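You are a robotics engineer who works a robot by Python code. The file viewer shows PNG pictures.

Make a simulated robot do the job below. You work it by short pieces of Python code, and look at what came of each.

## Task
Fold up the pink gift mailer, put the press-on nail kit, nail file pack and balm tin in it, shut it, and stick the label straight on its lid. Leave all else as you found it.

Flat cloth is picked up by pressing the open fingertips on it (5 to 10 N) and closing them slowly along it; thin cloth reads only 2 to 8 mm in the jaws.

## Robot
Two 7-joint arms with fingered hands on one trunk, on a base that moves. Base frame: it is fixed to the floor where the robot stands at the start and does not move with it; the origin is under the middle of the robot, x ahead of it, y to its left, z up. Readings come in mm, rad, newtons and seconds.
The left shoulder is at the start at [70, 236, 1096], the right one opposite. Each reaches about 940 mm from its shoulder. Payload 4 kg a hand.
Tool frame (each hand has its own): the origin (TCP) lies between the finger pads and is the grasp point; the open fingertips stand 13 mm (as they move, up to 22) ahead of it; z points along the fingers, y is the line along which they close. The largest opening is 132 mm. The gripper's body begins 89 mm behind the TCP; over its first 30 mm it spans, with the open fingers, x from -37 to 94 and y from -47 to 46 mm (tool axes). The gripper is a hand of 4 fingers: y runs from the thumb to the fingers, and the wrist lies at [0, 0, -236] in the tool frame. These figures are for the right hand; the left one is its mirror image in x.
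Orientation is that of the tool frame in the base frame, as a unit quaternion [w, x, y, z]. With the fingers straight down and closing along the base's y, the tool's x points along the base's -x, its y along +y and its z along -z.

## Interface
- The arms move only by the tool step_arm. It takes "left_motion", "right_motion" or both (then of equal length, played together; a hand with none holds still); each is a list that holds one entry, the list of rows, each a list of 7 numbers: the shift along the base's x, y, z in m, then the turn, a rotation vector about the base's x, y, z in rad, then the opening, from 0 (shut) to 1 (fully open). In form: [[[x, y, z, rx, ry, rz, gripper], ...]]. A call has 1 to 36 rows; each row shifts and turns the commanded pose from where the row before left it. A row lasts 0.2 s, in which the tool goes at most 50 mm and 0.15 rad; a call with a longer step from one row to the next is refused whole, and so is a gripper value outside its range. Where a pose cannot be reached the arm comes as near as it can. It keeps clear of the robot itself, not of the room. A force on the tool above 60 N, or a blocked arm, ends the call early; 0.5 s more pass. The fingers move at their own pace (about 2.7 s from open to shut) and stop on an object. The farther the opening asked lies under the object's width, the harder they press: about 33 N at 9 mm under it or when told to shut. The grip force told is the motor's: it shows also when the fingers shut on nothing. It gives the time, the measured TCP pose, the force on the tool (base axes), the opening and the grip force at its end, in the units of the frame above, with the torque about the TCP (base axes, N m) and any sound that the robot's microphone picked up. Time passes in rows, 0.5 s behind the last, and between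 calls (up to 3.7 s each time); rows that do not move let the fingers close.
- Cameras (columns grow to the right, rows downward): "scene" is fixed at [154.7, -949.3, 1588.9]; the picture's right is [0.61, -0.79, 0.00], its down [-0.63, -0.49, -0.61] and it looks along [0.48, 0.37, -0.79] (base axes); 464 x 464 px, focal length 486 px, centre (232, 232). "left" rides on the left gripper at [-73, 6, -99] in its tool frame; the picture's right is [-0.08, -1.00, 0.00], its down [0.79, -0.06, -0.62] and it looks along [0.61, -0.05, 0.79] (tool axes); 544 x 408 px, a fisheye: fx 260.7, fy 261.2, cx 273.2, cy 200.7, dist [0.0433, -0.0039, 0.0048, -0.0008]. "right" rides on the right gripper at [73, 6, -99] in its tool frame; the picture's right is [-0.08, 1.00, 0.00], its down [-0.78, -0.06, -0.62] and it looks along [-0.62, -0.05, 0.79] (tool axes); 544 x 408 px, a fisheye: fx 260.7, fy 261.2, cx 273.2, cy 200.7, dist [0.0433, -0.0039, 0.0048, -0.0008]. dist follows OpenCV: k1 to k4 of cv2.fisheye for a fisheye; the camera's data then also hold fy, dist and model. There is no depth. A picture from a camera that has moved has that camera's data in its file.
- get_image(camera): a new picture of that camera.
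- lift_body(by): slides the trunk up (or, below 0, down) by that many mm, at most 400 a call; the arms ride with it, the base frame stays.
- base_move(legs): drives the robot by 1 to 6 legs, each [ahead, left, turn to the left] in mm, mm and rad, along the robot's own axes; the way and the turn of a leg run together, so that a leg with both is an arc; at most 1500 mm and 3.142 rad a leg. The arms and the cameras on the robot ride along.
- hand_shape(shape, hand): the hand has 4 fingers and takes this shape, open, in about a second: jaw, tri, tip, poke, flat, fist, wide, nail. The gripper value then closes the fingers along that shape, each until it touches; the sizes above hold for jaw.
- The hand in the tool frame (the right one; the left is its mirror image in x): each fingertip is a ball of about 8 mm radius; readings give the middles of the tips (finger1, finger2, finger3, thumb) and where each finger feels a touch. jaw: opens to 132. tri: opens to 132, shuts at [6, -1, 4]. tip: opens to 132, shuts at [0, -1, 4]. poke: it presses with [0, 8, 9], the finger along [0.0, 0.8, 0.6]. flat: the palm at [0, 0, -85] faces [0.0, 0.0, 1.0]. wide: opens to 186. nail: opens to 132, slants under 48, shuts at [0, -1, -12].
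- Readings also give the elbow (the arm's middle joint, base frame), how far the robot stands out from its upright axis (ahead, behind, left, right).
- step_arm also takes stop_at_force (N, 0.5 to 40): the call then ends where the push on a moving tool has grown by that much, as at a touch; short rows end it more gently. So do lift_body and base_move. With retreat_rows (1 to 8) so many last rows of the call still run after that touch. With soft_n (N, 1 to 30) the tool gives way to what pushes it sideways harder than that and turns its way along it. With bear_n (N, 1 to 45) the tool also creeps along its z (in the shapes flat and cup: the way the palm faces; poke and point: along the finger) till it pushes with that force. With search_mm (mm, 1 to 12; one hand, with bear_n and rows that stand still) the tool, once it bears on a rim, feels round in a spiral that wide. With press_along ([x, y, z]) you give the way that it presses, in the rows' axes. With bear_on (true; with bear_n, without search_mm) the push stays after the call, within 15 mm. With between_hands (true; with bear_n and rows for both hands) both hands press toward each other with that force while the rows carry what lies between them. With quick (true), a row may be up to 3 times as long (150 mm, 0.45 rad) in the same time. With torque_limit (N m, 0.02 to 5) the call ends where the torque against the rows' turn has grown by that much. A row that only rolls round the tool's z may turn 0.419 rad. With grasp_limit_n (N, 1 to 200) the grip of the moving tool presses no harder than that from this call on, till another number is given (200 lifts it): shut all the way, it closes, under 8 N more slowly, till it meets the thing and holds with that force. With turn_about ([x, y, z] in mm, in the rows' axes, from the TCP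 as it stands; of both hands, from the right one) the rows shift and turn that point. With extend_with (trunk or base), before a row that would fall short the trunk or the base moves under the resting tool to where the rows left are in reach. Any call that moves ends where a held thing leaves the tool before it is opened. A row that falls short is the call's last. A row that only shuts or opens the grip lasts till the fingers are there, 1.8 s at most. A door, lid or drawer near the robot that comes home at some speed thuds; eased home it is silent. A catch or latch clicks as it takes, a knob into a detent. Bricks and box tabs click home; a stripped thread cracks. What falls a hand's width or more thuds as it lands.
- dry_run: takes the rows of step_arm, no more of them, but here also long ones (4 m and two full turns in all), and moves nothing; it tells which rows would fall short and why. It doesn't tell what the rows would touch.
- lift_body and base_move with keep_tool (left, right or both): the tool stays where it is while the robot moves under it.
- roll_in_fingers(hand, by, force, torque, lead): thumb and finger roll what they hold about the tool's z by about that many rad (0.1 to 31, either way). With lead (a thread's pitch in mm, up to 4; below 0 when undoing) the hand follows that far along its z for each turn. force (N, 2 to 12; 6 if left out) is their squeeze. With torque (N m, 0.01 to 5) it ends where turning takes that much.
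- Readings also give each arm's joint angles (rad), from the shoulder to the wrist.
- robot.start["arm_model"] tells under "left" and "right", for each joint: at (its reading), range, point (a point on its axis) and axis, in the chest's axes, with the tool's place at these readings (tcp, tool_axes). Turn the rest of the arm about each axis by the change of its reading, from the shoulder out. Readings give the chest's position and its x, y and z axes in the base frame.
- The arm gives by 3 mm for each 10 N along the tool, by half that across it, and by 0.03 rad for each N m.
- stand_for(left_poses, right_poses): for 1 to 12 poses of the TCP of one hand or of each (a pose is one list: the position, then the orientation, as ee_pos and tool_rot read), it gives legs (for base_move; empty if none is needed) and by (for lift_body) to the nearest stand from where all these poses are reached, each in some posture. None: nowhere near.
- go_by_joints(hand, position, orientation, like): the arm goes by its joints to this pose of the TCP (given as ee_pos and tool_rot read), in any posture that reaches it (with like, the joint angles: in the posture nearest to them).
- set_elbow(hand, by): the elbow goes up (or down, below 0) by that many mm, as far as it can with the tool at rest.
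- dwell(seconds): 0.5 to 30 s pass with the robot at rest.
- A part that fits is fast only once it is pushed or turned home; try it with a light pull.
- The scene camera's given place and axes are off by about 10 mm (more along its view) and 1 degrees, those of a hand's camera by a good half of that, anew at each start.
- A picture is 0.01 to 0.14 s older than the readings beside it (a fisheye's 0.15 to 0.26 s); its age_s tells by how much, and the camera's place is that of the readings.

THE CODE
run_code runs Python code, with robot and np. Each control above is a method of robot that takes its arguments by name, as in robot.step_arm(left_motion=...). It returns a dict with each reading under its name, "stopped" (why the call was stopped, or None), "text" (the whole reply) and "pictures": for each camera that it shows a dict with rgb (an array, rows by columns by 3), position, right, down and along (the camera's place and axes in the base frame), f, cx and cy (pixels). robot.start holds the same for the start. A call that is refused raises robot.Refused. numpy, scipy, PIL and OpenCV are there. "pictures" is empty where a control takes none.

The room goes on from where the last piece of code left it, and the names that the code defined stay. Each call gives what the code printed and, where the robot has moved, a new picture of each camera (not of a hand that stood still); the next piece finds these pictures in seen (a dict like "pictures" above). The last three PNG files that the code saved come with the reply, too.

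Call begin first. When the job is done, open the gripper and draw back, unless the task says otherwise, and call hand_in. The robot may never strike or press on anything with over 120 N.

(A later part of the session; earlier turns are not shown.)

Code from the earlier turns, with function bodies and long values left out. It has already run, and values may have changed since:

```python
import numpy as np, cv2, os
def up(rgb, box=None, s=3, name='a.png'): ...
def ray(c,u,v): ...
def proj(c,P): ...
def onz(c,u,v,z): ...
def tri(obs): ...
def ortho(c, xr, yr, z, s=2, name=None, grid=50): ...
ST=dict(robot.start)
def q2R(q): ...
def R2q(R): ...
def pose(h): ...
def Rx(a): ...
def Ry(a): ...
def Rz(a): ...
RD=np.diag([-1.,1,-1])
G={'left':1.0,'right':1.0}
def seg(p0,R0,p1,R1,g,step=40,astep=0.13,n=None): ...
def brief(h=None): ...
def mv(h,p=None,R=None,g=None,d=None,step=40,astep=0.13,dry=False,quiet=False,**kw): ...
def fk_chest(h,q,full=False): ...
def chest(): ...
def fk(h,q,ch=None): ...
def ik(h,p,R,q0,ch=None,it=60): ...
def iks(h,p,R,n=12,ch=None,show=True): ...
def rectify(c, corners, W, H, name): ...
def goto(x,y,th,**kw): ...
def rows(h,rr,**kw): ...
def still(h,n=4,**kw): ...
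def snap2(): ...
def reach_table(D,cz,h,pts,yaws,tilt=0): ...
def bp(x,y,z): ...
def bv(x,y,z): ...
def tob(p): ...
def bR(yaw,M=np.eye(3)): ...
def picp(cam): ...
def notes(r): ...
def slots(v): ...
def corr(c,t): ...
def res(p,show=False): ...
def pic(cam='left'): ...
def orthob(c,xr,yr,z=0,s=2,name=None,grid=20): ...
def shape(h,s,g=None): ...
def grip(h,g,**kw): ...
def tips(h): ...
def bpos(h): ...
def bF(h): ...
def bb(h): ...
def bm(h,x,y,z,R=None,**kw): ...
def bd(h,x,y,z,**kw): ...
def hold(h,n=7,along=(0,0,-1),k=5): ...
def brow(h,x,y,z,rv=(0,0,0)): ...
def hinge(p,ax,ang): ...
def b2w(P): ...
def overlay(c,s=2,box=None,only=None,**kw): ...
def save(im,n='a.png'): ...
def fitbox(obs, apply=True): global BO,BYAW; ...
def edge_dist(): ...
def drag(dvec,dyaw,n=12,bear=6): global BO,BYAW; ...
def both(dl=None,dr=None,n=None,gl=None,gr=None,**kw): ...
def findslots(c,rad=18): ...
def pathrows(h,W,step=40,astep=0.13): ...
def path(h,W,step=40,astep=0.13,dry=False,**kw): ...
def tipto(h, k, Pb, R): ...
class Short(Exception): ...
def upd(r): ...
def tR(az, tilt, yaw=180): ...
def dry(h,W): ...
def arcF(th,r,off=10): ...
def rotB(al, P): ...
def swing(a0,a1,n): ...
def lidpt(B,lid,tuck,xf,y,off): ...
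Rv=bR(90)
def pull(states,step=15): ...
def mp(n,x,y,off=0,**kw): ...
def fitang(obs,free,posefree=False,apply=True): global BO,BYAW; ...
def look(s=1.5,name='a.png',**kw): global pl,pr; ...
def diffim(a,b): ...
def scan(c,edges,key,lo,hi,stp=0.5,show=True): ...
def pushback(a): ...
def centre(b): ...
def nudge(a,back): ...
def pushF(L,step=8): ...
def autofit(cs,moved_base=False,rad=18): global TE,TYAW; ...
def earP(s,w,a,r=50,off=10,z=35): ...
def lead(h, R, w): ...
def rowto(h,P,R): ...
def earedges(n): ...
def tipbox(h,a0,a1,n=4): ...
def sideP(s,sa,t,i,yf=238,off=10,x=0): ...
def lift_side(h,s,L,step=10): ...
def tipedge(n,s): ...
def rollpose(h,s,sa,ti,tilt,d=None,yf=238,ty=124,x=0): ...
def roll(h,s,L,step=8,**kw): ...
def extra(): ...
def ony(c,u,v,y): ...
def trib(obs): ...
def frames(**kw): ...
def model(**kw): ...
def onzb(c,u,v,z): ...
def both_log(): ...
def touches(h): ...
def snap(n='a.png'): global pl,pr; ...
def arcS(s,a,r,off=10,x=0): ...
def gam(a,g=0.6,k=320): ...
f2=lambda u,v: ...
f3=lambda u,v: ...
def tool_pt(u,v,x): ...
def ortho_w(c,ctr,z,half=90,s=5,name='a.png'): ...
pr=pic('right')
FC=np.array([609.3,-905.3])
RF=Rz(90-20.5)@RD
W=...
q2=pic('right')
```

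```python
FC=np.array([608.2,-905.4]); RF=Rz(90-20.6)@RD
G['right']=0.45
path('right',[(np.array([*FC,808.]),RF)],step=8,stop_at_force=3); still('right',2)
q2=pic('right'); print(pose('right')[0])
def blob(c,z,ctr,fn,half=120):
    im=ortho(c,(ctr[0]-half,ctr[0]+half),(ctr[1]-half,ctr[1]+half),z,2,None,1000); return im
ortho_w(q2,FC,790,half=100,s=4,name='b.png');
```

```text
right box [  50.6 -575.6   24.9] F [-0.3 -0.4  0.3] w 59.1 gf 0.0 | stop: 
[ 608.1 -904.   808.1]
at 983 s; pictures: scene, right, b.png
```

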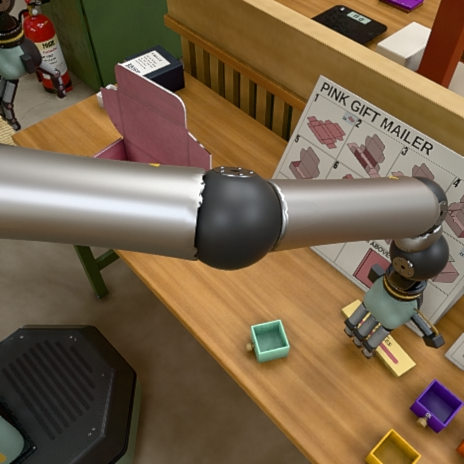

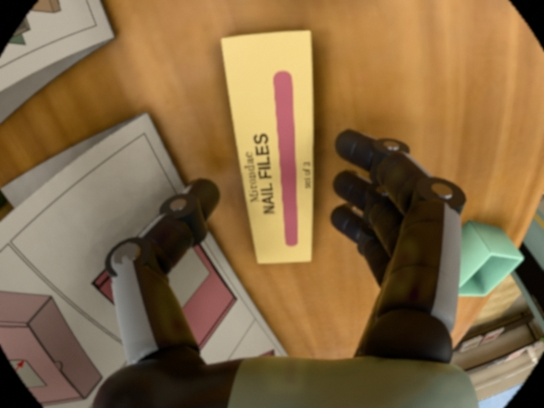

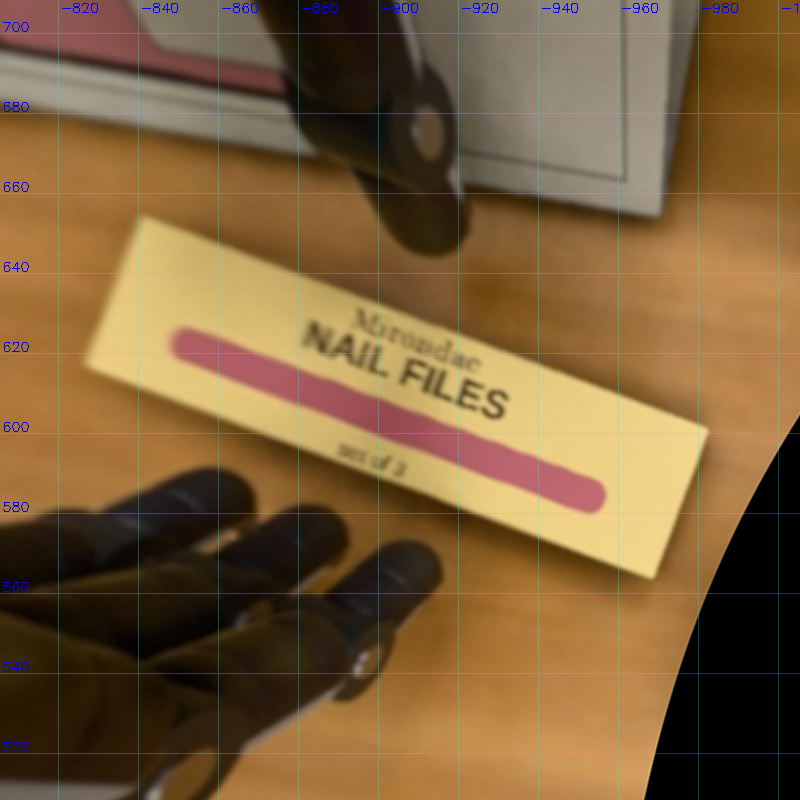

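```python
r=rows('right',[[0,0,-0.002,0,0,0,G['right']]]*11,stop_at_force=3); print(pose('right')[0],(r['stopped'] or '')[:30],ST.get('right_touch'))
if pose('right')[0][2]<797:
    G['right']=0.2
    rows('right',[[0,0,0,0,0,0,0.2]]*8,grasp_limit_n=8,bear_n=2); bb('right'); print(ST.get('right_touch'))
    if ST['right_width']>34:
        rows('right',[[0,0,0.006,0,0,0,G['right']]]*5); rows('right',[[0,0,0.02,0,0,0,G['right']]]*4); still('right',3); bb('right')
```

```text
[ 607.3 -904.5  794.2] stopped in row 9 (right hand): [None, [-2.4, 38.9, 13.8], None, None]
right box [  49.3 -575.7   10.9] F [-0.4 -0.2  2.2] w 36.9 gf 7.5 | stop: 
[[23.0, 22.0, 7.8], [0.3, 20.2, 5.5], [-24.2, 21.3, 6.4], [-0.1, -20.0, 3.0]]
right box [  50.2 -578.8  120.6] F [ 0.  -0.1 -0.3] w 36.9 gf 7.9 | stop:
at 992 s; pictures: scene, right
```

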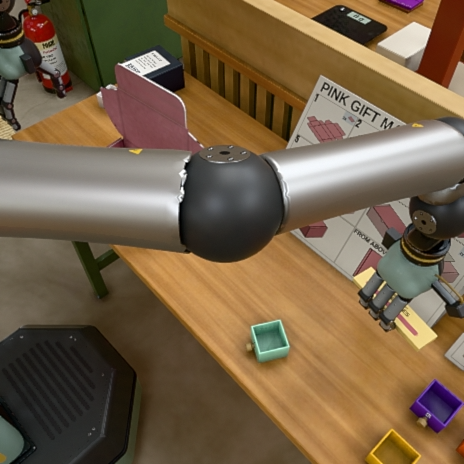

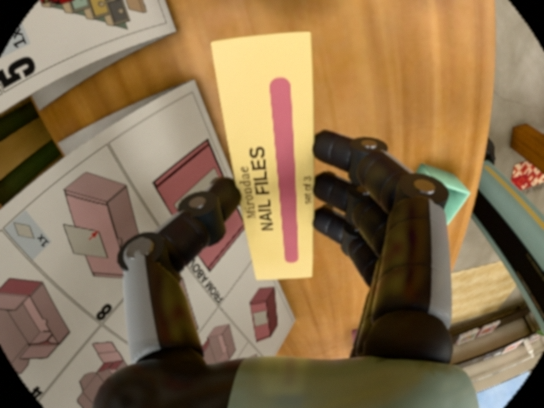

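```python
RT=tR(0,22,90)
W=[(np.array([570,-760,920.]),Rv),(bp(-20,-260,130),Rv),(bp(-10,-10,125),tR(0,10,90)),(bp(27,-10,90),RT)]
ok=dry('right',W+[(bp(28,-10,33),RT)])
if ok: path('right',W,step=30); still('right',2)
look(s=1.6); print(tips('right'))
```

```text
9 | every row is in reach
right box [28.2 -7.8 90. ] F [ 0.2  2.  -1.3] w 36.3 gf 8.1 | stop: 
[[  6.6 -31.1  76.1]
 [  5.8  -8.2  75.8]
 [  5.7  15.5  76.1]
 [ 54.4  -7.6  97.7]]
at 999 s; pictures: scene, right, a.png
```

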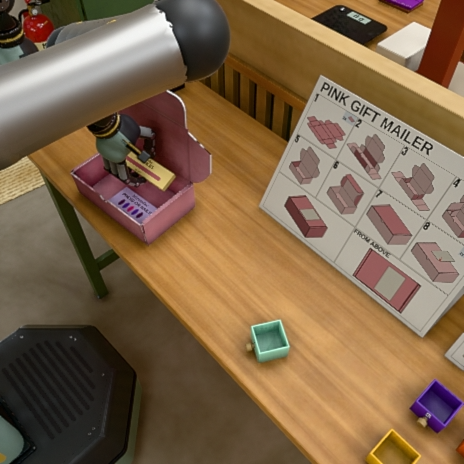

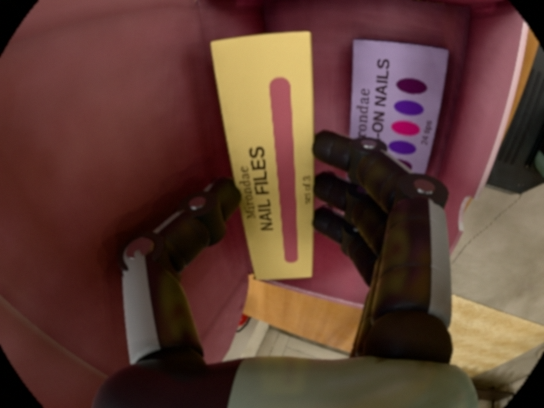

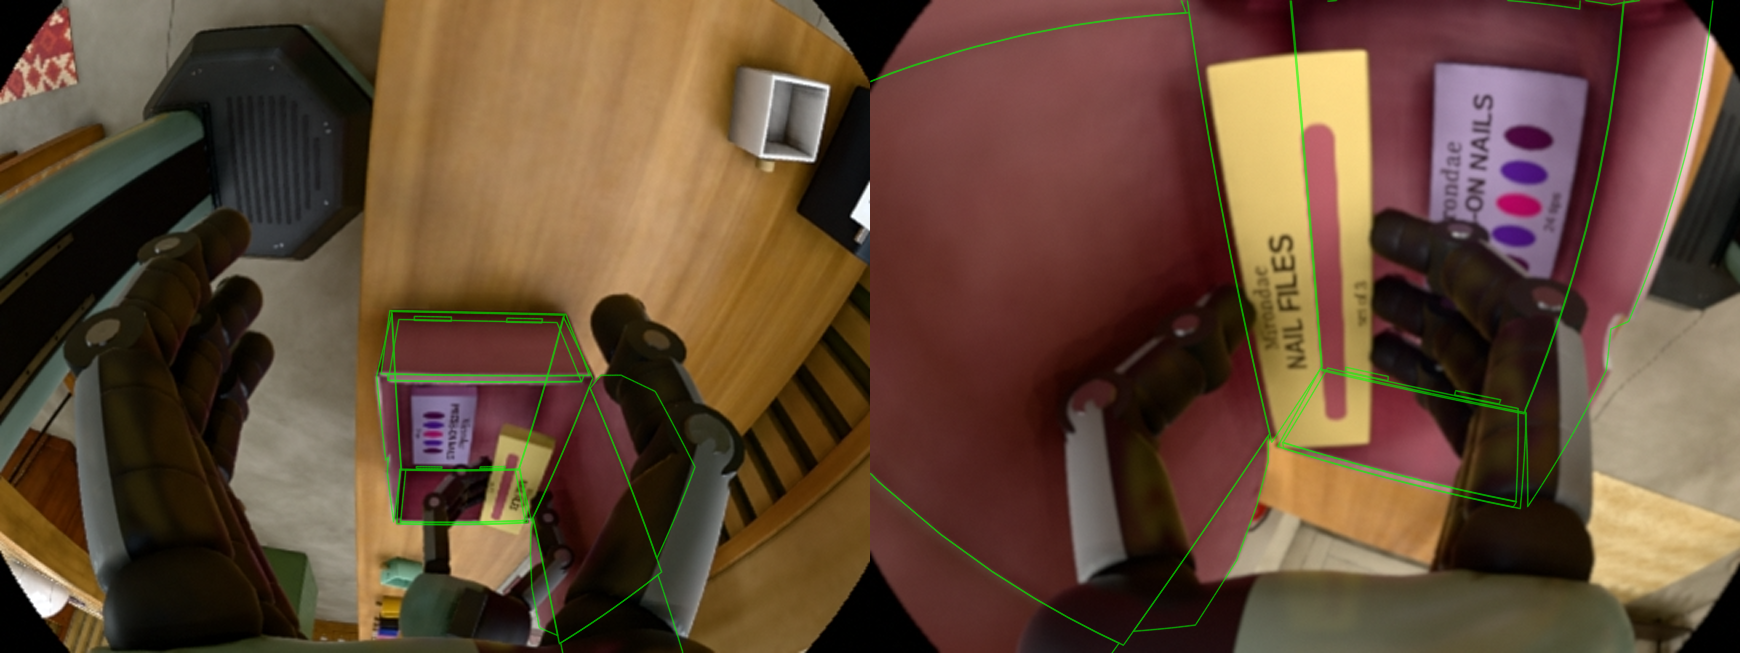

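```python
path('right',[(bp(26,-10,45),RT)],step=6,stop_at_force=3)
r=rows('right',[brow('right',0,0,-2)]*8,stop_at_force=2.5); bb('right'); print(tips('right'),ST.get('right_touch'))
grip('right',0.36); still('right',3); bb('right'); extra()
path('right',[(bp(20,-10,50),RT),(bp(10,-10,100),RT),(bp(-25,-20,135),Rv)],step=15)
look(s=1.6)
```

```text
right box [ 26.2 -10.4  44.5] F [ 0.  -0.3 -0.2] w 36.3 gf 8.0 | stop: 
right box [ 26.2 -10.1  36.8] F [ 0.7 -0.1 -0.4] w 36.7 gf 8.3 | stop: stopped in row 6 (right hand): the force on the tool changed by as muc
[[  4.7 -33.3  22.9]
 [  3.9 -10.4  22.6]
 [  3.8  13.3  22.9]
 [ 52.5  -9.8  44.5]] [[22.9, 20.1, 5.0], [-0.7, 19.1, 4.2], [-23.4, 18.5, 5.4], [0.1, -20.2, 3.0]]
right box [27.  -9.5 37.3] F [1.8 0.1 5.5] w 46.3 gf 0.0 | stop: 
[]
right box [-26.1 -19.7 135.3] F [ 0.2  0.2 -0.8] w 46.5 gf 0.0 | stop:
at 1007 s; pictures: scene, right, a.png
```

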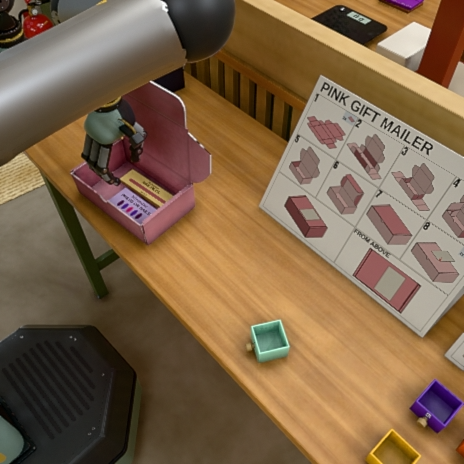

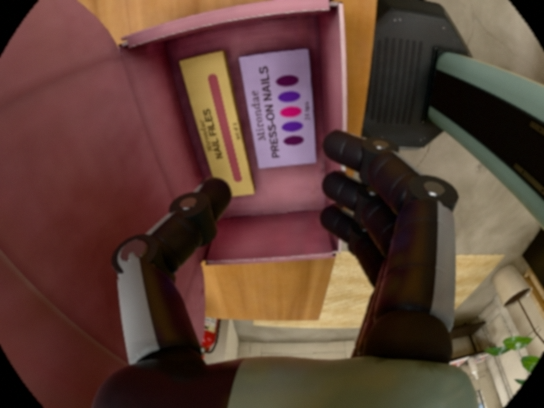

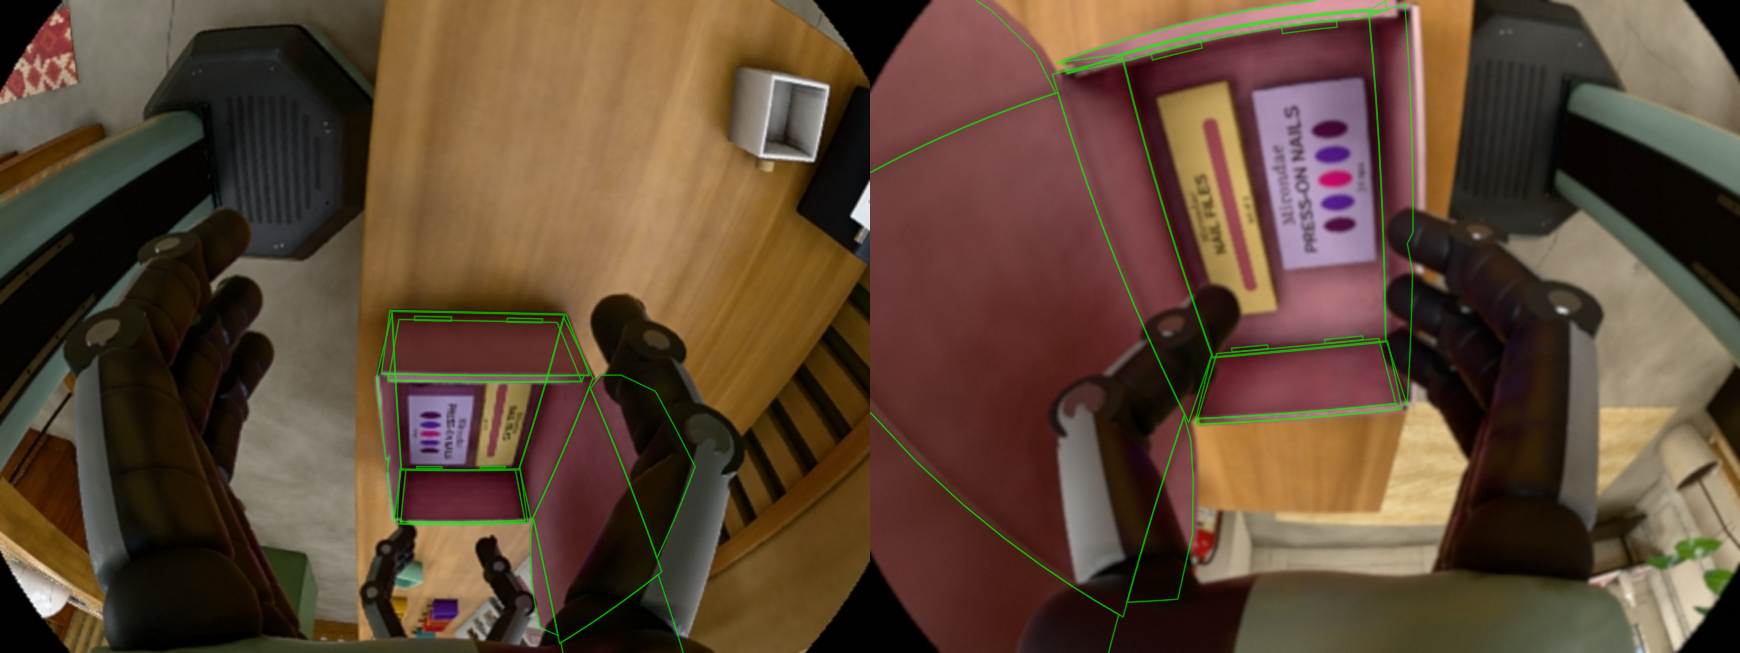

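```python
orthob(pr,(-80,80),(-120,120),11,4,'a.png',grid=10)
print(ST['robot x, y, heading'],ST['stands out'])
# look along the table to the right with the sharp left camera
path('right',[(bp(-110,-260,220),Rv)])
W=[(bp(-110,100,260),Rv)]
if dry('left',W): path('left',W)
pl=pic('left'); up(pl['rgb'],(150,150,400,408),4.5,'b.png')
```

```text
[165.1, -210.6, -0.139] [485.0, 288.0, 505.0, 413.0]
right box [-110.5 -259.7  221.3] F [-0.1 -0.4  0.8] w 46.5 gf 0.1 | stop: 
2 | every row is in reach
left box [-110.5  102.1  257.4] F [ 0.3 -0.2 -0.1] w 105.1 gf 0.1 | stop:
at 1011 s; pictures: scene, right, left, a.png, b.png
```

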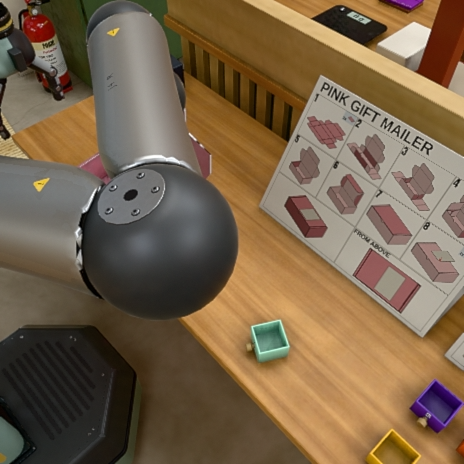

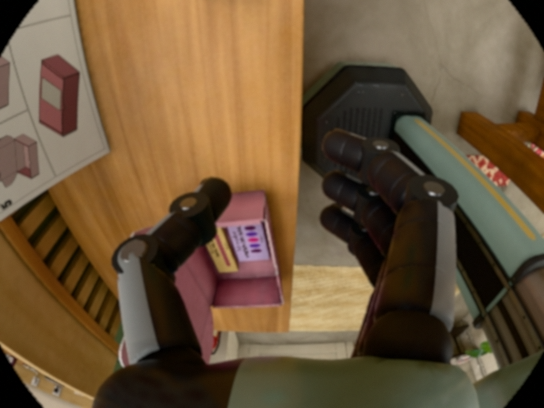

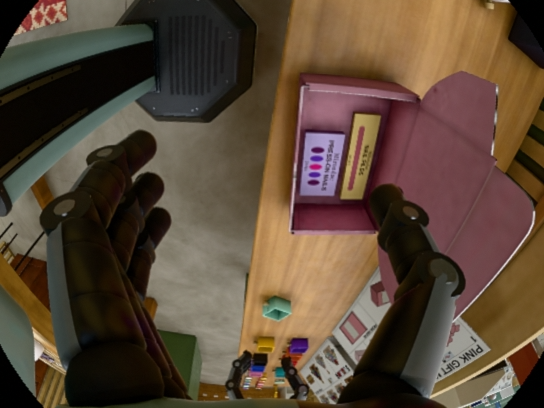

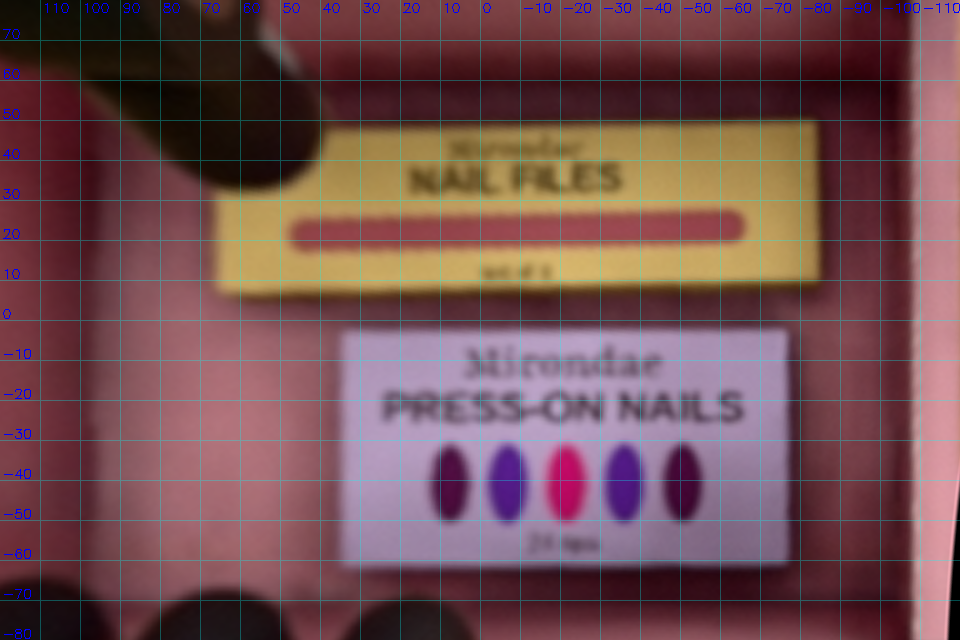

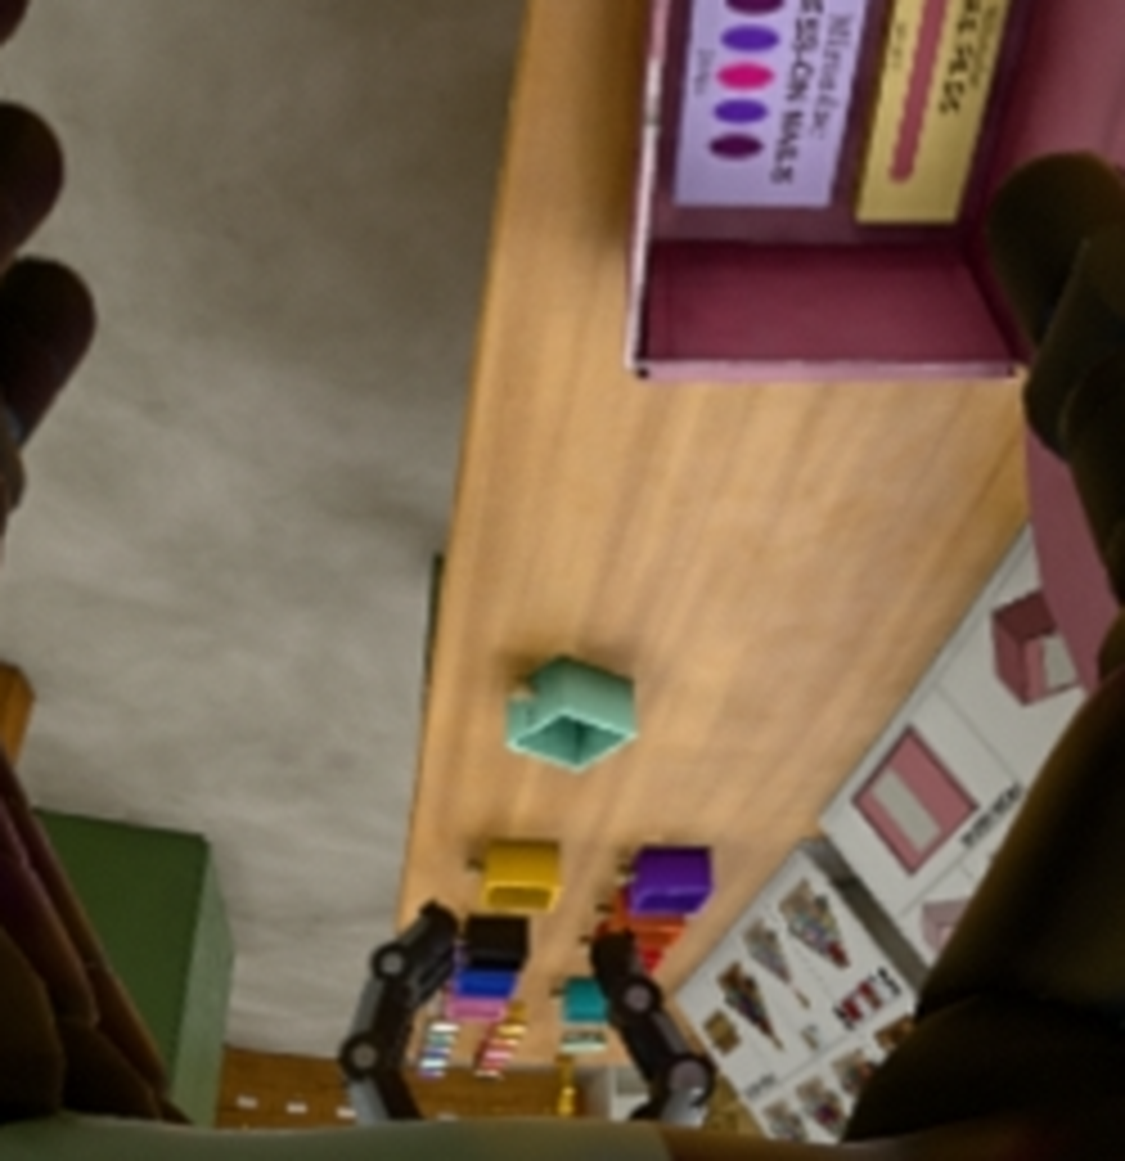

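```python
l1=pl
print([onz(l1,150+u/4.5,150+v/4.5,0).round() for u,v in [(205,835),(35,812)]])
# right camera looking to the right
Rr=tR(-90,25,-90)
W=[(np.array([420,-650,1080.]),bR(45)),(np.array([380,-750,1120.]),bR(0)),(np.array([380,-800,1120.]),tR(-90,40,90+0))]
print(tR(-90,40,90).round(2))
dry('right',W)
```

```text
[array([ -450., -2924.,     0.]), array([ -900., -2876.,     0.])]
[[-1.    0.04 -0.04]
 [ 0.06  0.76 -0.64]
 [-0.   -0.64 -0.77]]
6 | right hand would fall short: row 1, 2, 3, 4, 5, 6 (row 1: joint 3, 5 at its end (1 is at the shoulder); short by 13.0 mm and 0.087 rad; the last pose is in reach with the trunk moved by -50.0 mm; with extend_with the robot looks for a place from which the rows
at 1011 s; pictures: scene
```

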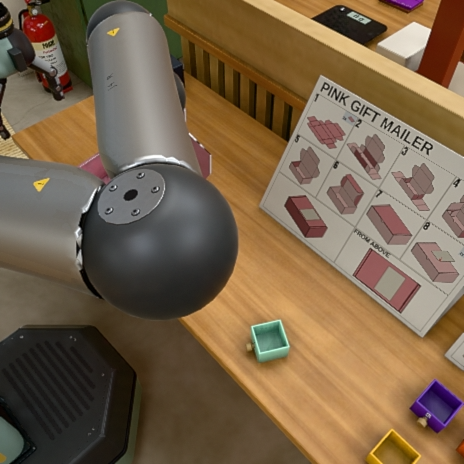

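```python
HOME=list(ST['robot x, y, heading'])
goto(105,-202,-0.139)
goto(-15,-900,-0.169)
pl=pic('left'); pr=pic('right'); up(pl['rgb'],None,2.5,'a.png')
```

```text
base [104.7, -201.4, -0.137] None
base [-14.6, -889.2, -0.169] None
at 1017 s; pictures: scene, right, left, a.png
```

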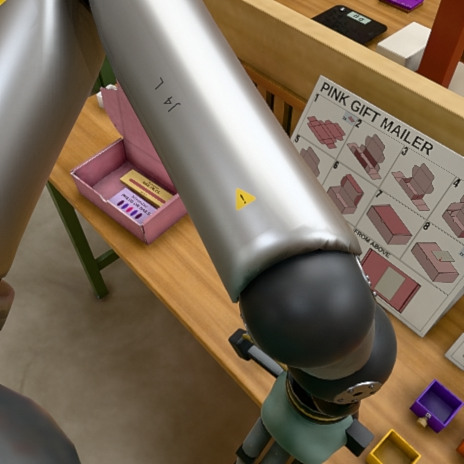

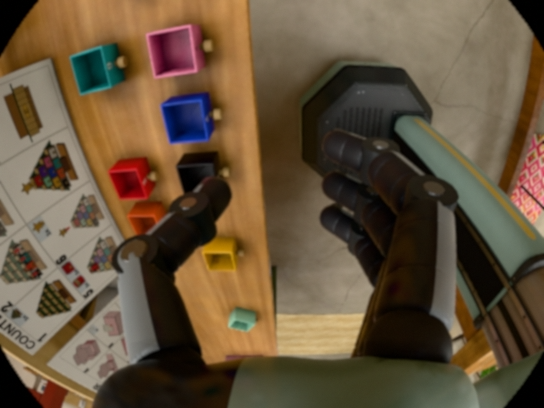

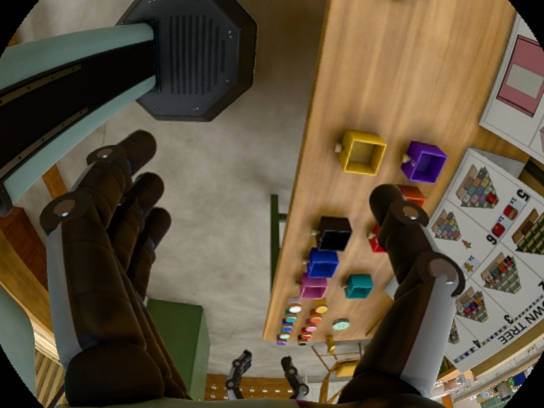

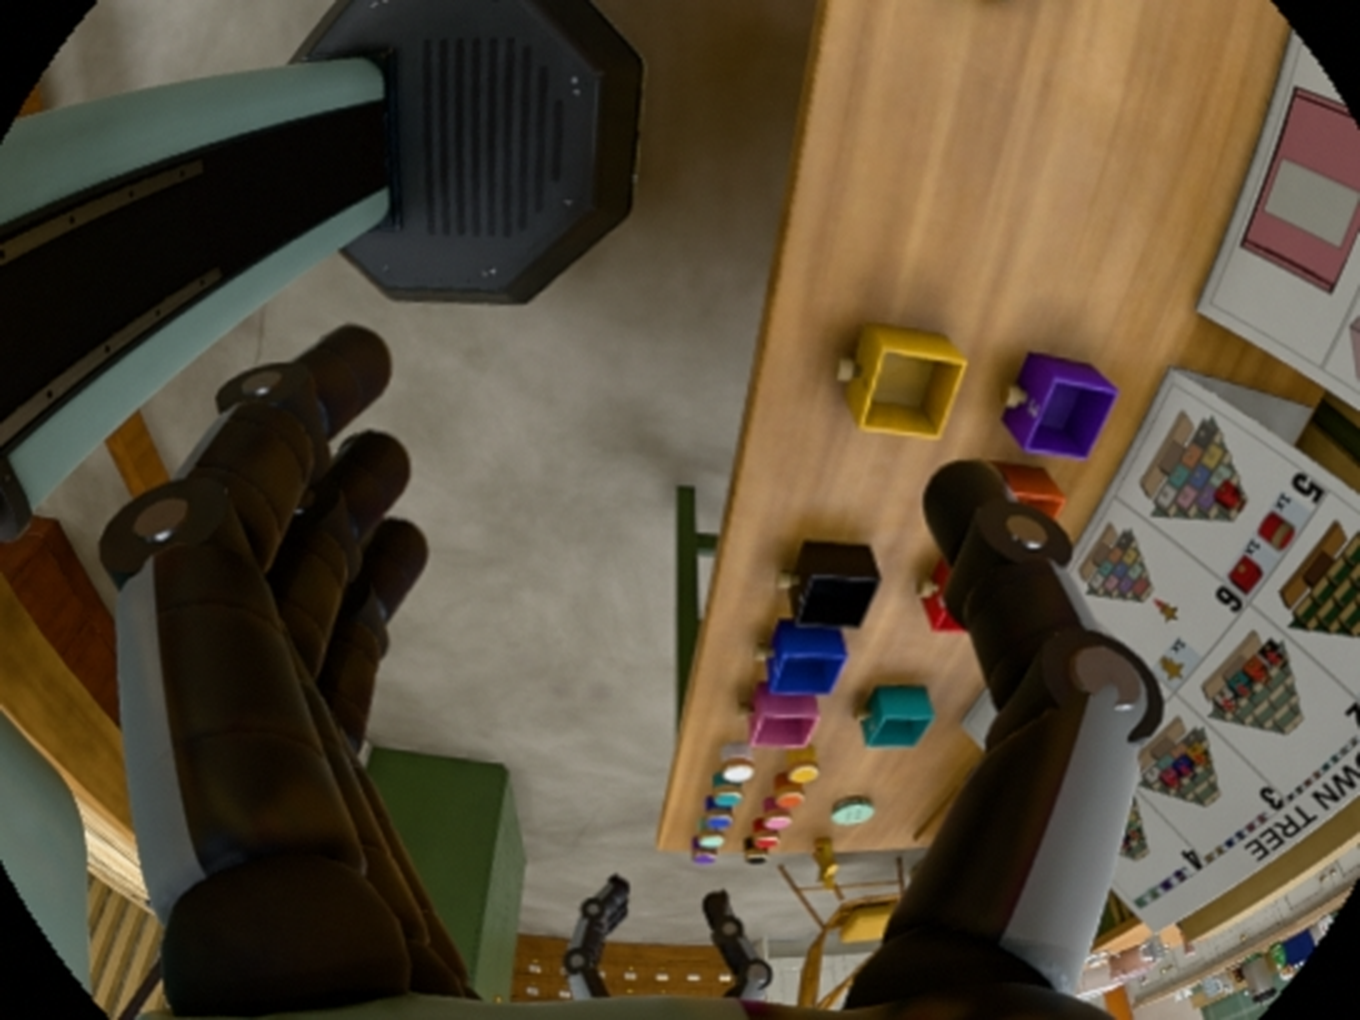

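```python
f=np.array([np.cos(-0.169),np.sin(-0.169)]); b=np.array(ST['robot x, y, heading'][:2])
for n,(u,v,z) in dict(foot=(677,487,30),edge=(735,480,781),corner=(660,849,781),tin=(853,810,800),cab=(507,766,0)).items():
    P=onz(pl,u/2.5,v/2.5,z); print(n,P.round(),round((P[:2]-b)@f))
goto(-105,-1420,-0.169)
pl=pic('left'); pr=pic('right'); up(pl['rgb'],None,2.5,'a.png')
```

```text
foot [  260. -1663.    30.] 401
edge [  336. -1097.   781.] 381
corner [  232. -1727.   781.] 384
tin [  480. -1588.   800.] 605
cab [ -437. -2899.     0.] -78
base [-110.9, -1421.9, -0.172] None
at 1021 s; pictures: scene, right, left, a.png
```

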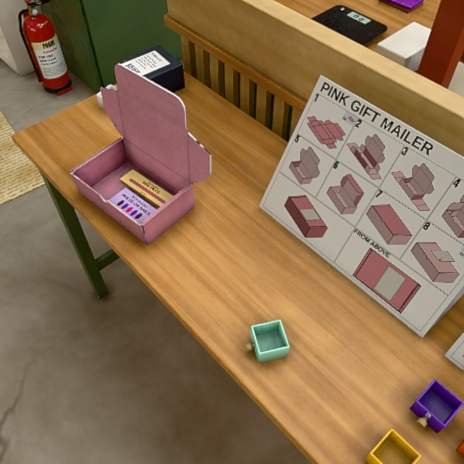

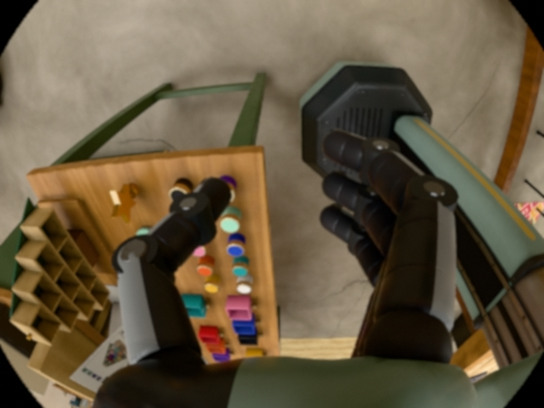

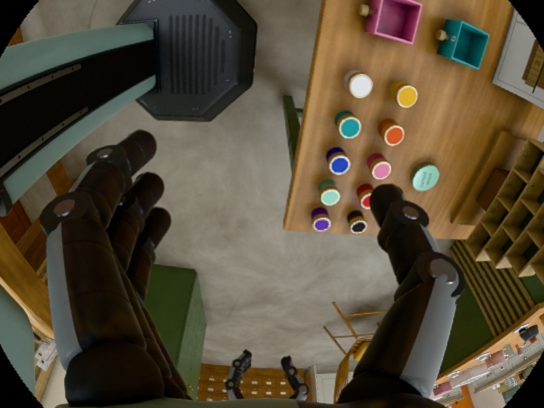

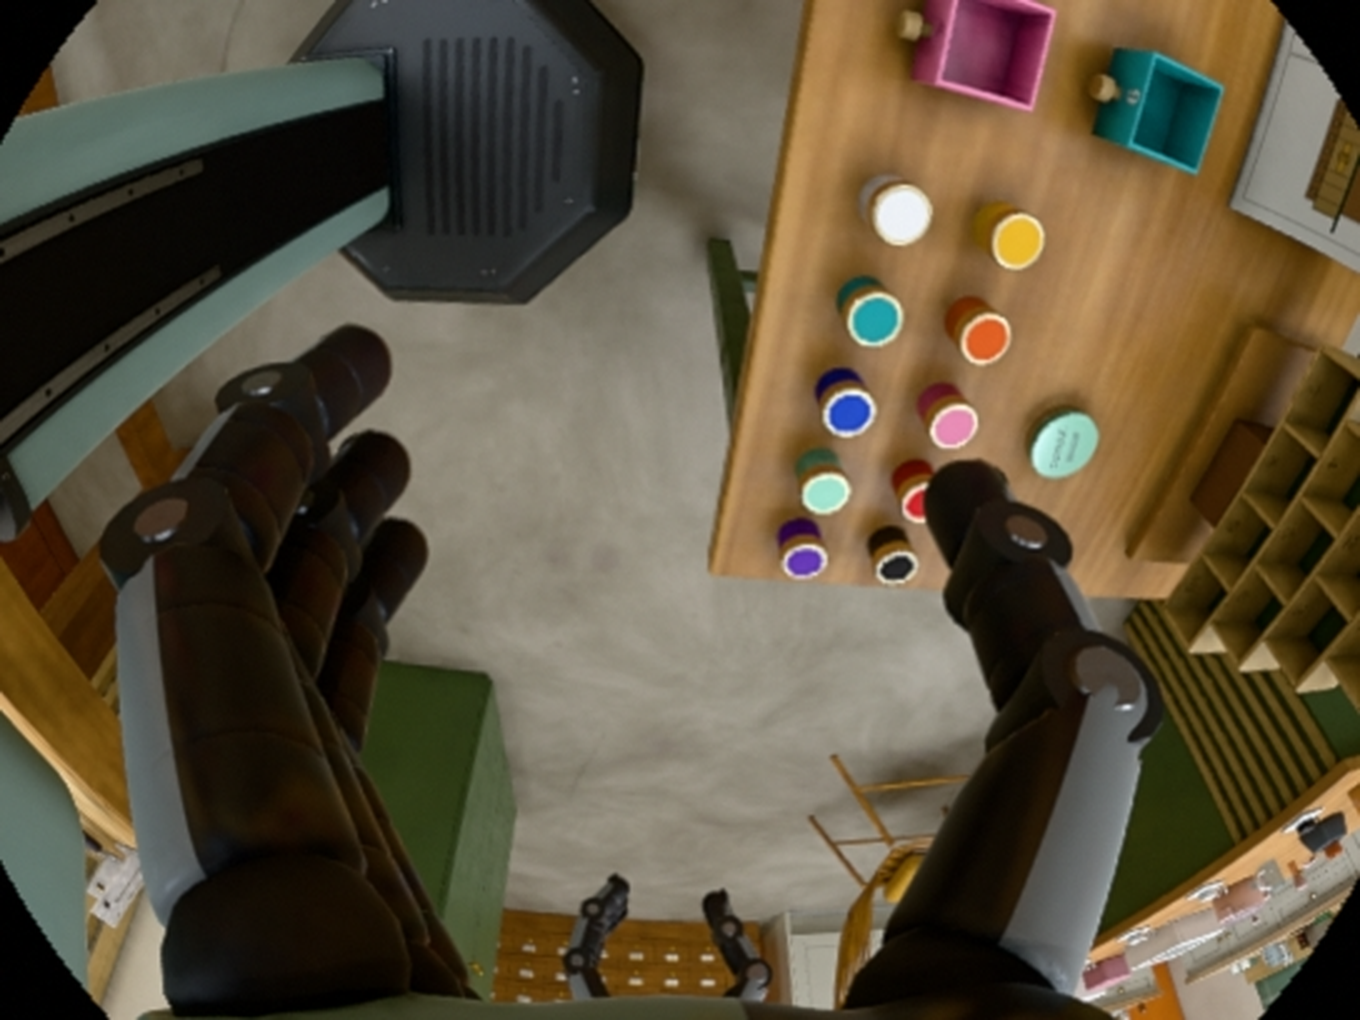

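```python
t1=pl
goto(-100,-1580,-0.172)
Rt=Rz(np.degrees(-0.172)+180)@RD
p=pose('left')[0]; print(p)
W=[(p+[40,-30,-10],Rz(np.degrees(-0.172)+135)@RD),(np.array([420,-1575,990.]),Rt)]
if dry('left',W): path('left',W); still('left',2)
t2=pic('left'); up(t2['rgb'],None,2.5,'a.png')
```

```text
base [-98.2, -1578.0, -0.175] None
[  225.  -1599.7  1042. ]
4 | every row is in reach
left box [ -100.7 -1256.5   205.3] F [-0.4 -0.1  0.3] w 105.1 gf 0.0 | stop:
at 1027 s; pictures: scene, right, left, a.png
```

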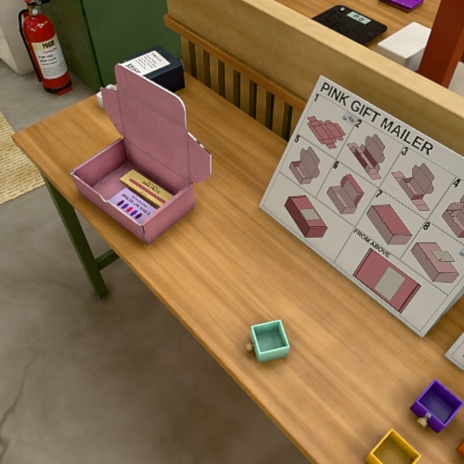

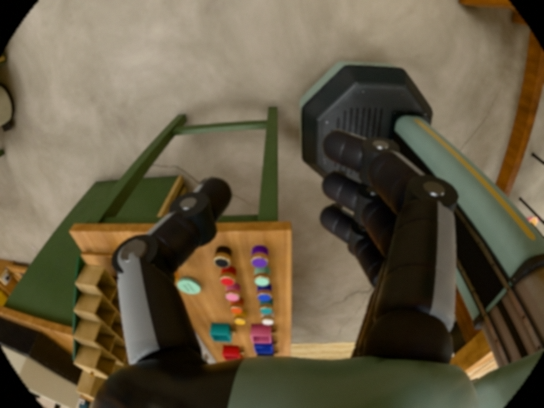

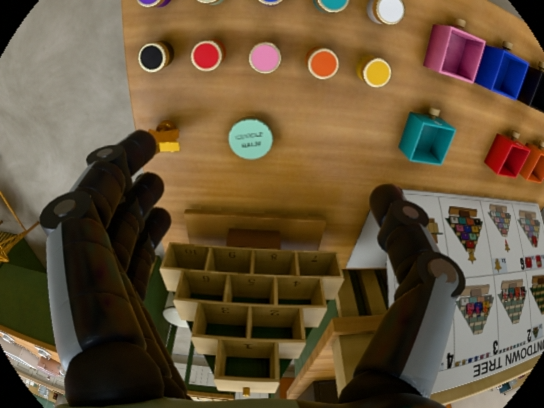

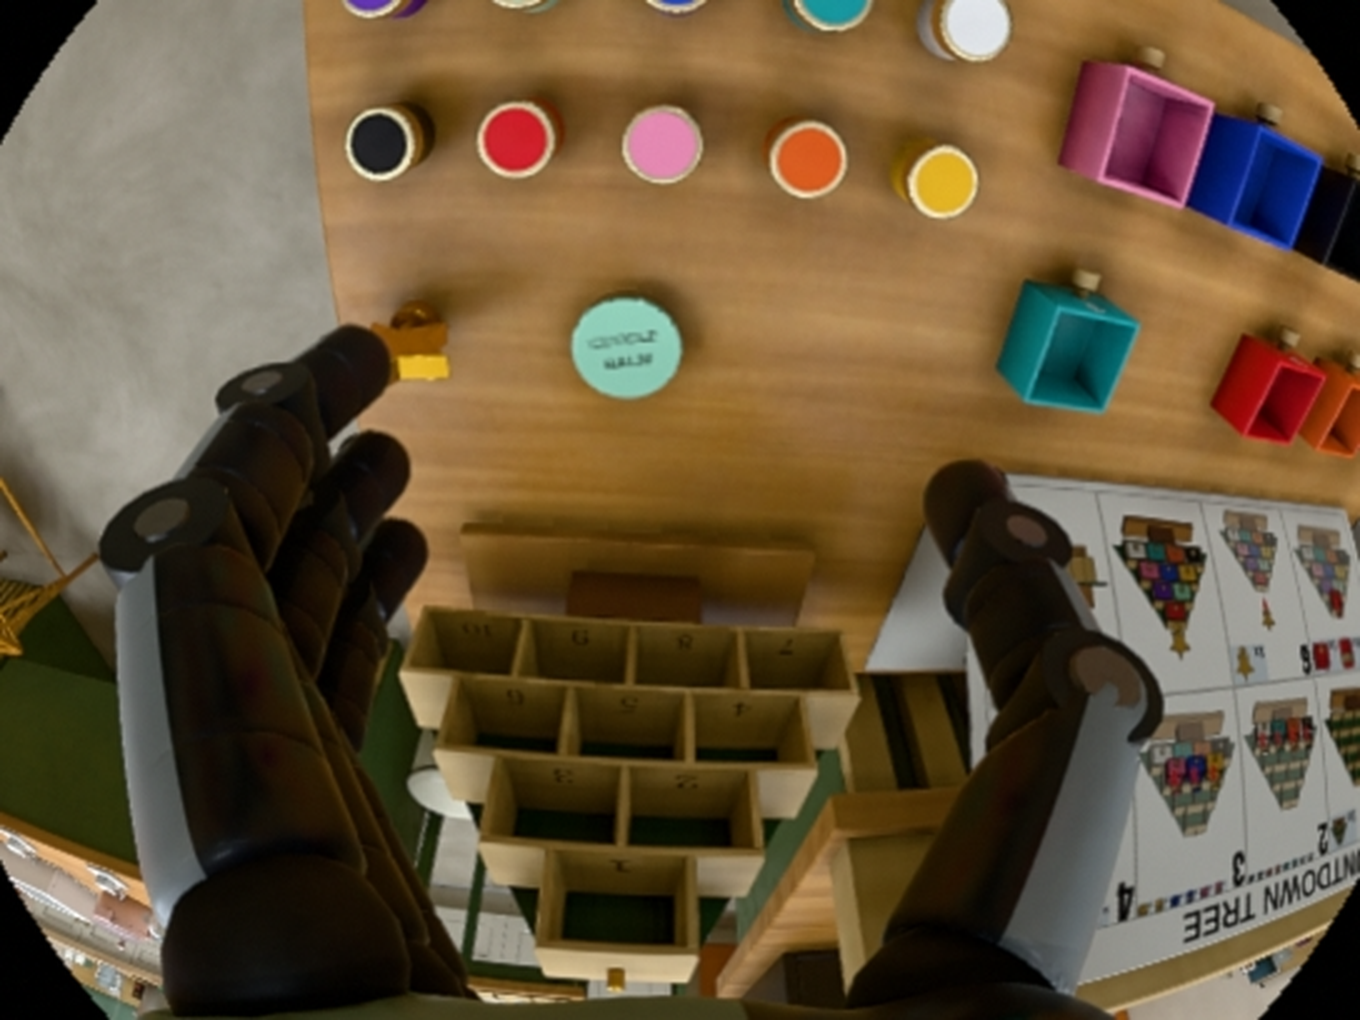

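```python
g1=lambda u,v:(t1,u/2.5-.3,v/2.5-.3); g2=lambda u,v:(t2,u/2.5-.3,v/2.5-.3)
T0,e=tri([g1(1065,444),g2(627,347)]); print('tin',T0,e)
Rr=Rz(np.degrees(-0.175))
rel=lambda P:(Rr.T@(P-np.r_[T0[:2],781])).round()
J,e=tri([g1(953,424),g2(663,144)]); print('pink jar',rel(J),e)
print('dia',np.linalg.norm(onz(*g2(572,347),T0[2])-onz(*g2(682,347),T0[2])))
print('tree base',rel(onz(*g2(465,526),781)),rel(onz(*g2(813,550),781)),'star',rel(onz(*g2(417,318),781)),rel(onz(*g2(449,368),840)))
print('tree corner',[ (rel(P),e) for P,e in [tri([g1(1322,348),g2(843,632)])]])
```

```text
tin [  475.2 -1603.7   794.3] [0.4 0.4]
pink jar [-100.   11.   27.] [0.2 0.2]
dia 53.739459387059874
tree base [ 133. -100.    0.] [136. 122.   0.] star [  -6. -111.    0.] [ -8. -75.  59.]
tree corner [(array([144., 132.,  61.]), array([0.3, 0.3]))]
at 1027 s; pictures: none, as the robot has not moved
```

```python
TC=T0[:2].copy(); Rt=Rz(np.degrees(-0.175)+180)@RD
G['left']=0.58
W=[(np.array([*TC,900.]),Rt),(np.array([*TC,845.]),Rt)]
if dry('left',W): path('left',W,step=30); still('left',2)
t3=pic('left')
path('left',[(np.array([*TC,818.]),Rt)],step=10,stop_at_force=3); still('left',2)
t4=pic('left'); print(pose('left')[0])
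ortho_w(t3,TC,795,half=60,s=6,name='a.png'); ortho_w(t4,TC,795,half=60,s=6,name='b.png');
```

```text
3 | every row is in reach
left box [  -41.9 -1282.9    62.1] F [ 0.  -0.8 -0.4] w 73.1 gf 0.1 | stop: 
left box [  -42.6 -1281.7    36.3] F [ 0.5  0.4 -0.6] w 76.2 gf 0.1 | stop: 
[  475.4 -1603.3   819.4]
at 1031 s; pictures: scene, left, a.png, b.png
```

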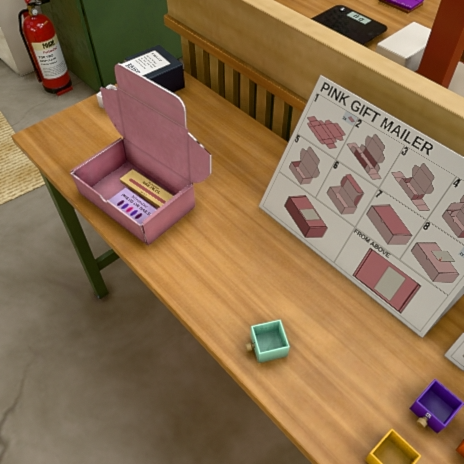

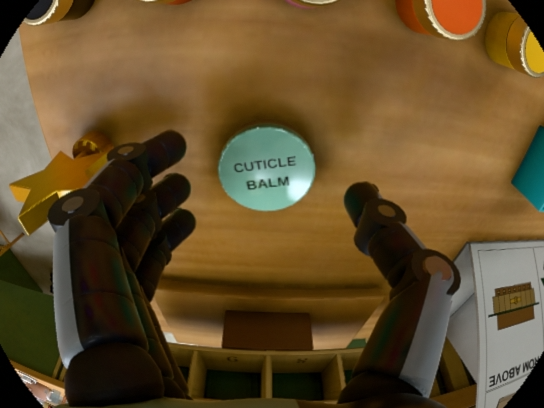

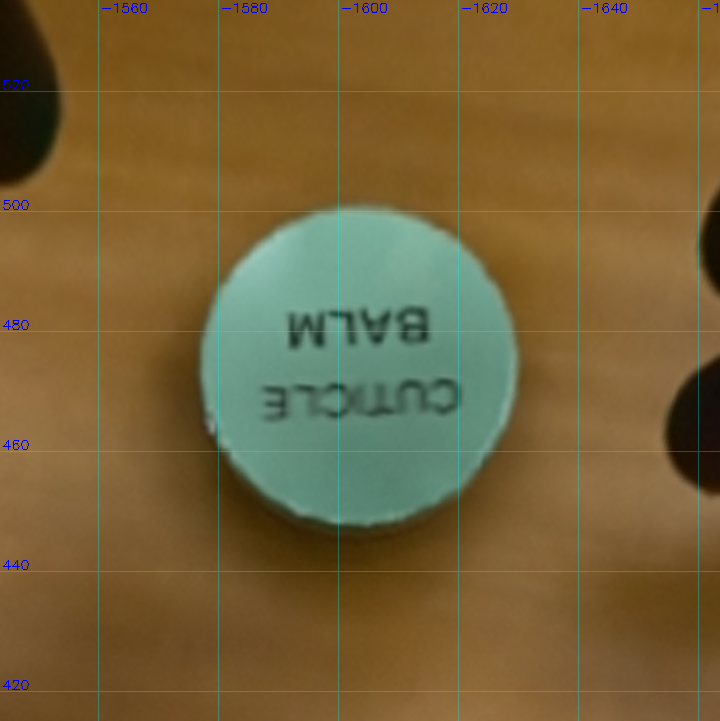

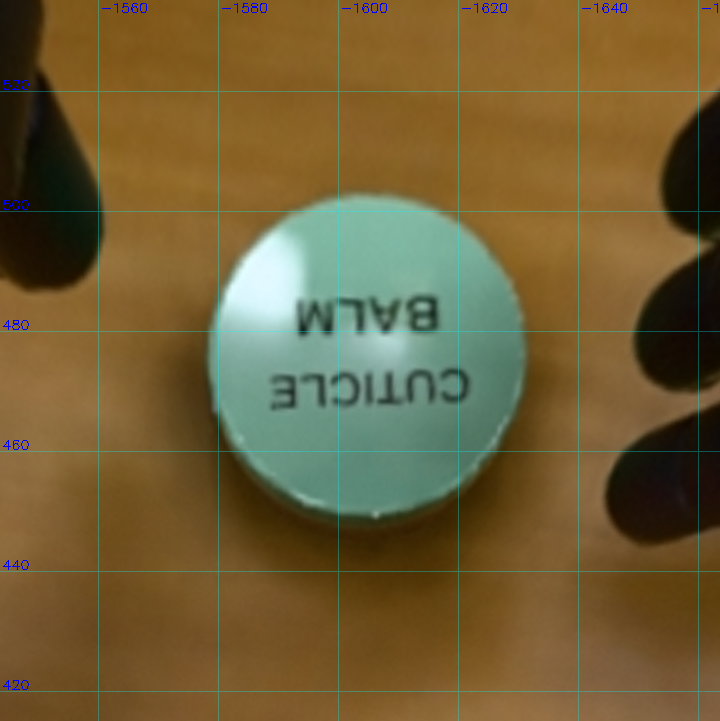

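```python
TC=np.array([475.4,-1604.2]); G['left']=0.54
path('left',[(np.array([*TC,806.]),Rt)],step=5,stop_at_force=3)
r=rows('left',[[0,0,-0.002,0,0,0,G['left']]]*10,stop_at_force=3); print(pose('left')[0],(r['stopped'] or '')[:30],ST.get('left_touch'))
if pose('left')[0][2]<798:
    rows('left',[[0,0,0.001,0,0,0,G['left']]])
    grip('left',0.25,grasp_limit_n=10); still('left',3); bb('left'); print(ST.get('left_touch'),ST['left_fingertips'])
    if ST['left_width']>34:
        rows('left',[[0,0,0.006,0,0,0,G['left']]]*5); rows('left',[[0,0,0.02,0,0,0,G['left']]]*6); still('left',3); bb('left')
```

```text
left box [  -43.4 -1281.9    22.2] F [ 0.6 -0.5  0. ] w 70.6 gf 0.0 | stop: 
[  475.3 -1603.7   794.7] stopped in row 8 (left hand):  None
left box [  -41.7 -1281.6    13.2] F [ 0.2 -0.3 -0.1] w 43.2 gf 9.9 | stop: 
[[-19.2, 20.9, 5.6], [-0.1, 27.4, 6.5], [19.0, 20.1, 5.8], [-0.3, -25.9, 4.2]] [[-23.1, 27.5, 4.9], [0.7, 33.5, 6.4], [22.5, 25.7, 5.4], [0.3, -31.8, 2.9]]
left box [  -43.8 -1282.9   162.9] F [-0.3 -0.2 -0.5] w 43.2 gf 9.8 | stop:
at 1042 s; pictures: scene, left
```

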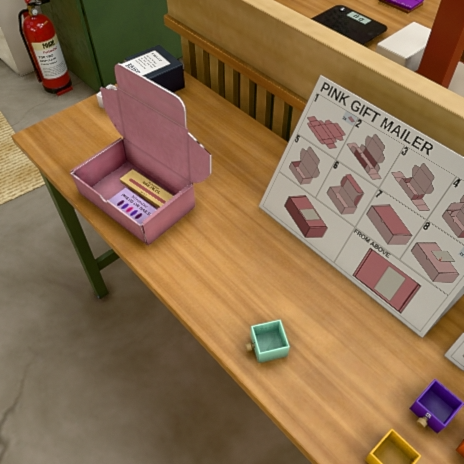

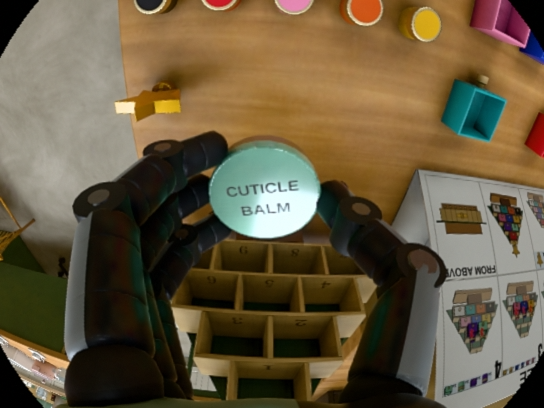

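```python
b=np.array(ST['robot x, y, heading']); 
def rob(a,l,z):
    b=np.array(ST['robot x, y, heading']); c,s=np.cos(b[2]),np.sin(b[2]); return np.array([b[0]+c*a-s*l,b[1]+s*a+c*l,z])
W=[(rob(480,90,990),Rt),(rob(370,110,990),Rt)]
if dry('left',W): path('left',W,step=25)
goto(0,-1000,-0.169); goto(95,-295,-0.169); goto(136,-301,-0.10)
bb('left'); look(s=1.6)
```

```text
4 | every row is in reach
left box [ -237.1 -1222.2   206. ] F [-0.6  0.4 -0.9] w 42.1 gf 9.9 | stop: 
base [-2.7, -998.0, -0.165] None
base [106.6, -280.8, -0.176] None
base [132.9, -304.0, -0.1] None
left box [-84.1  91.1 206.3] F [-0.1 -0.1  0.1] w 43.5 gf 10.4 | stop:
at 1054 s; pictures: scene, right, left, a.png
```

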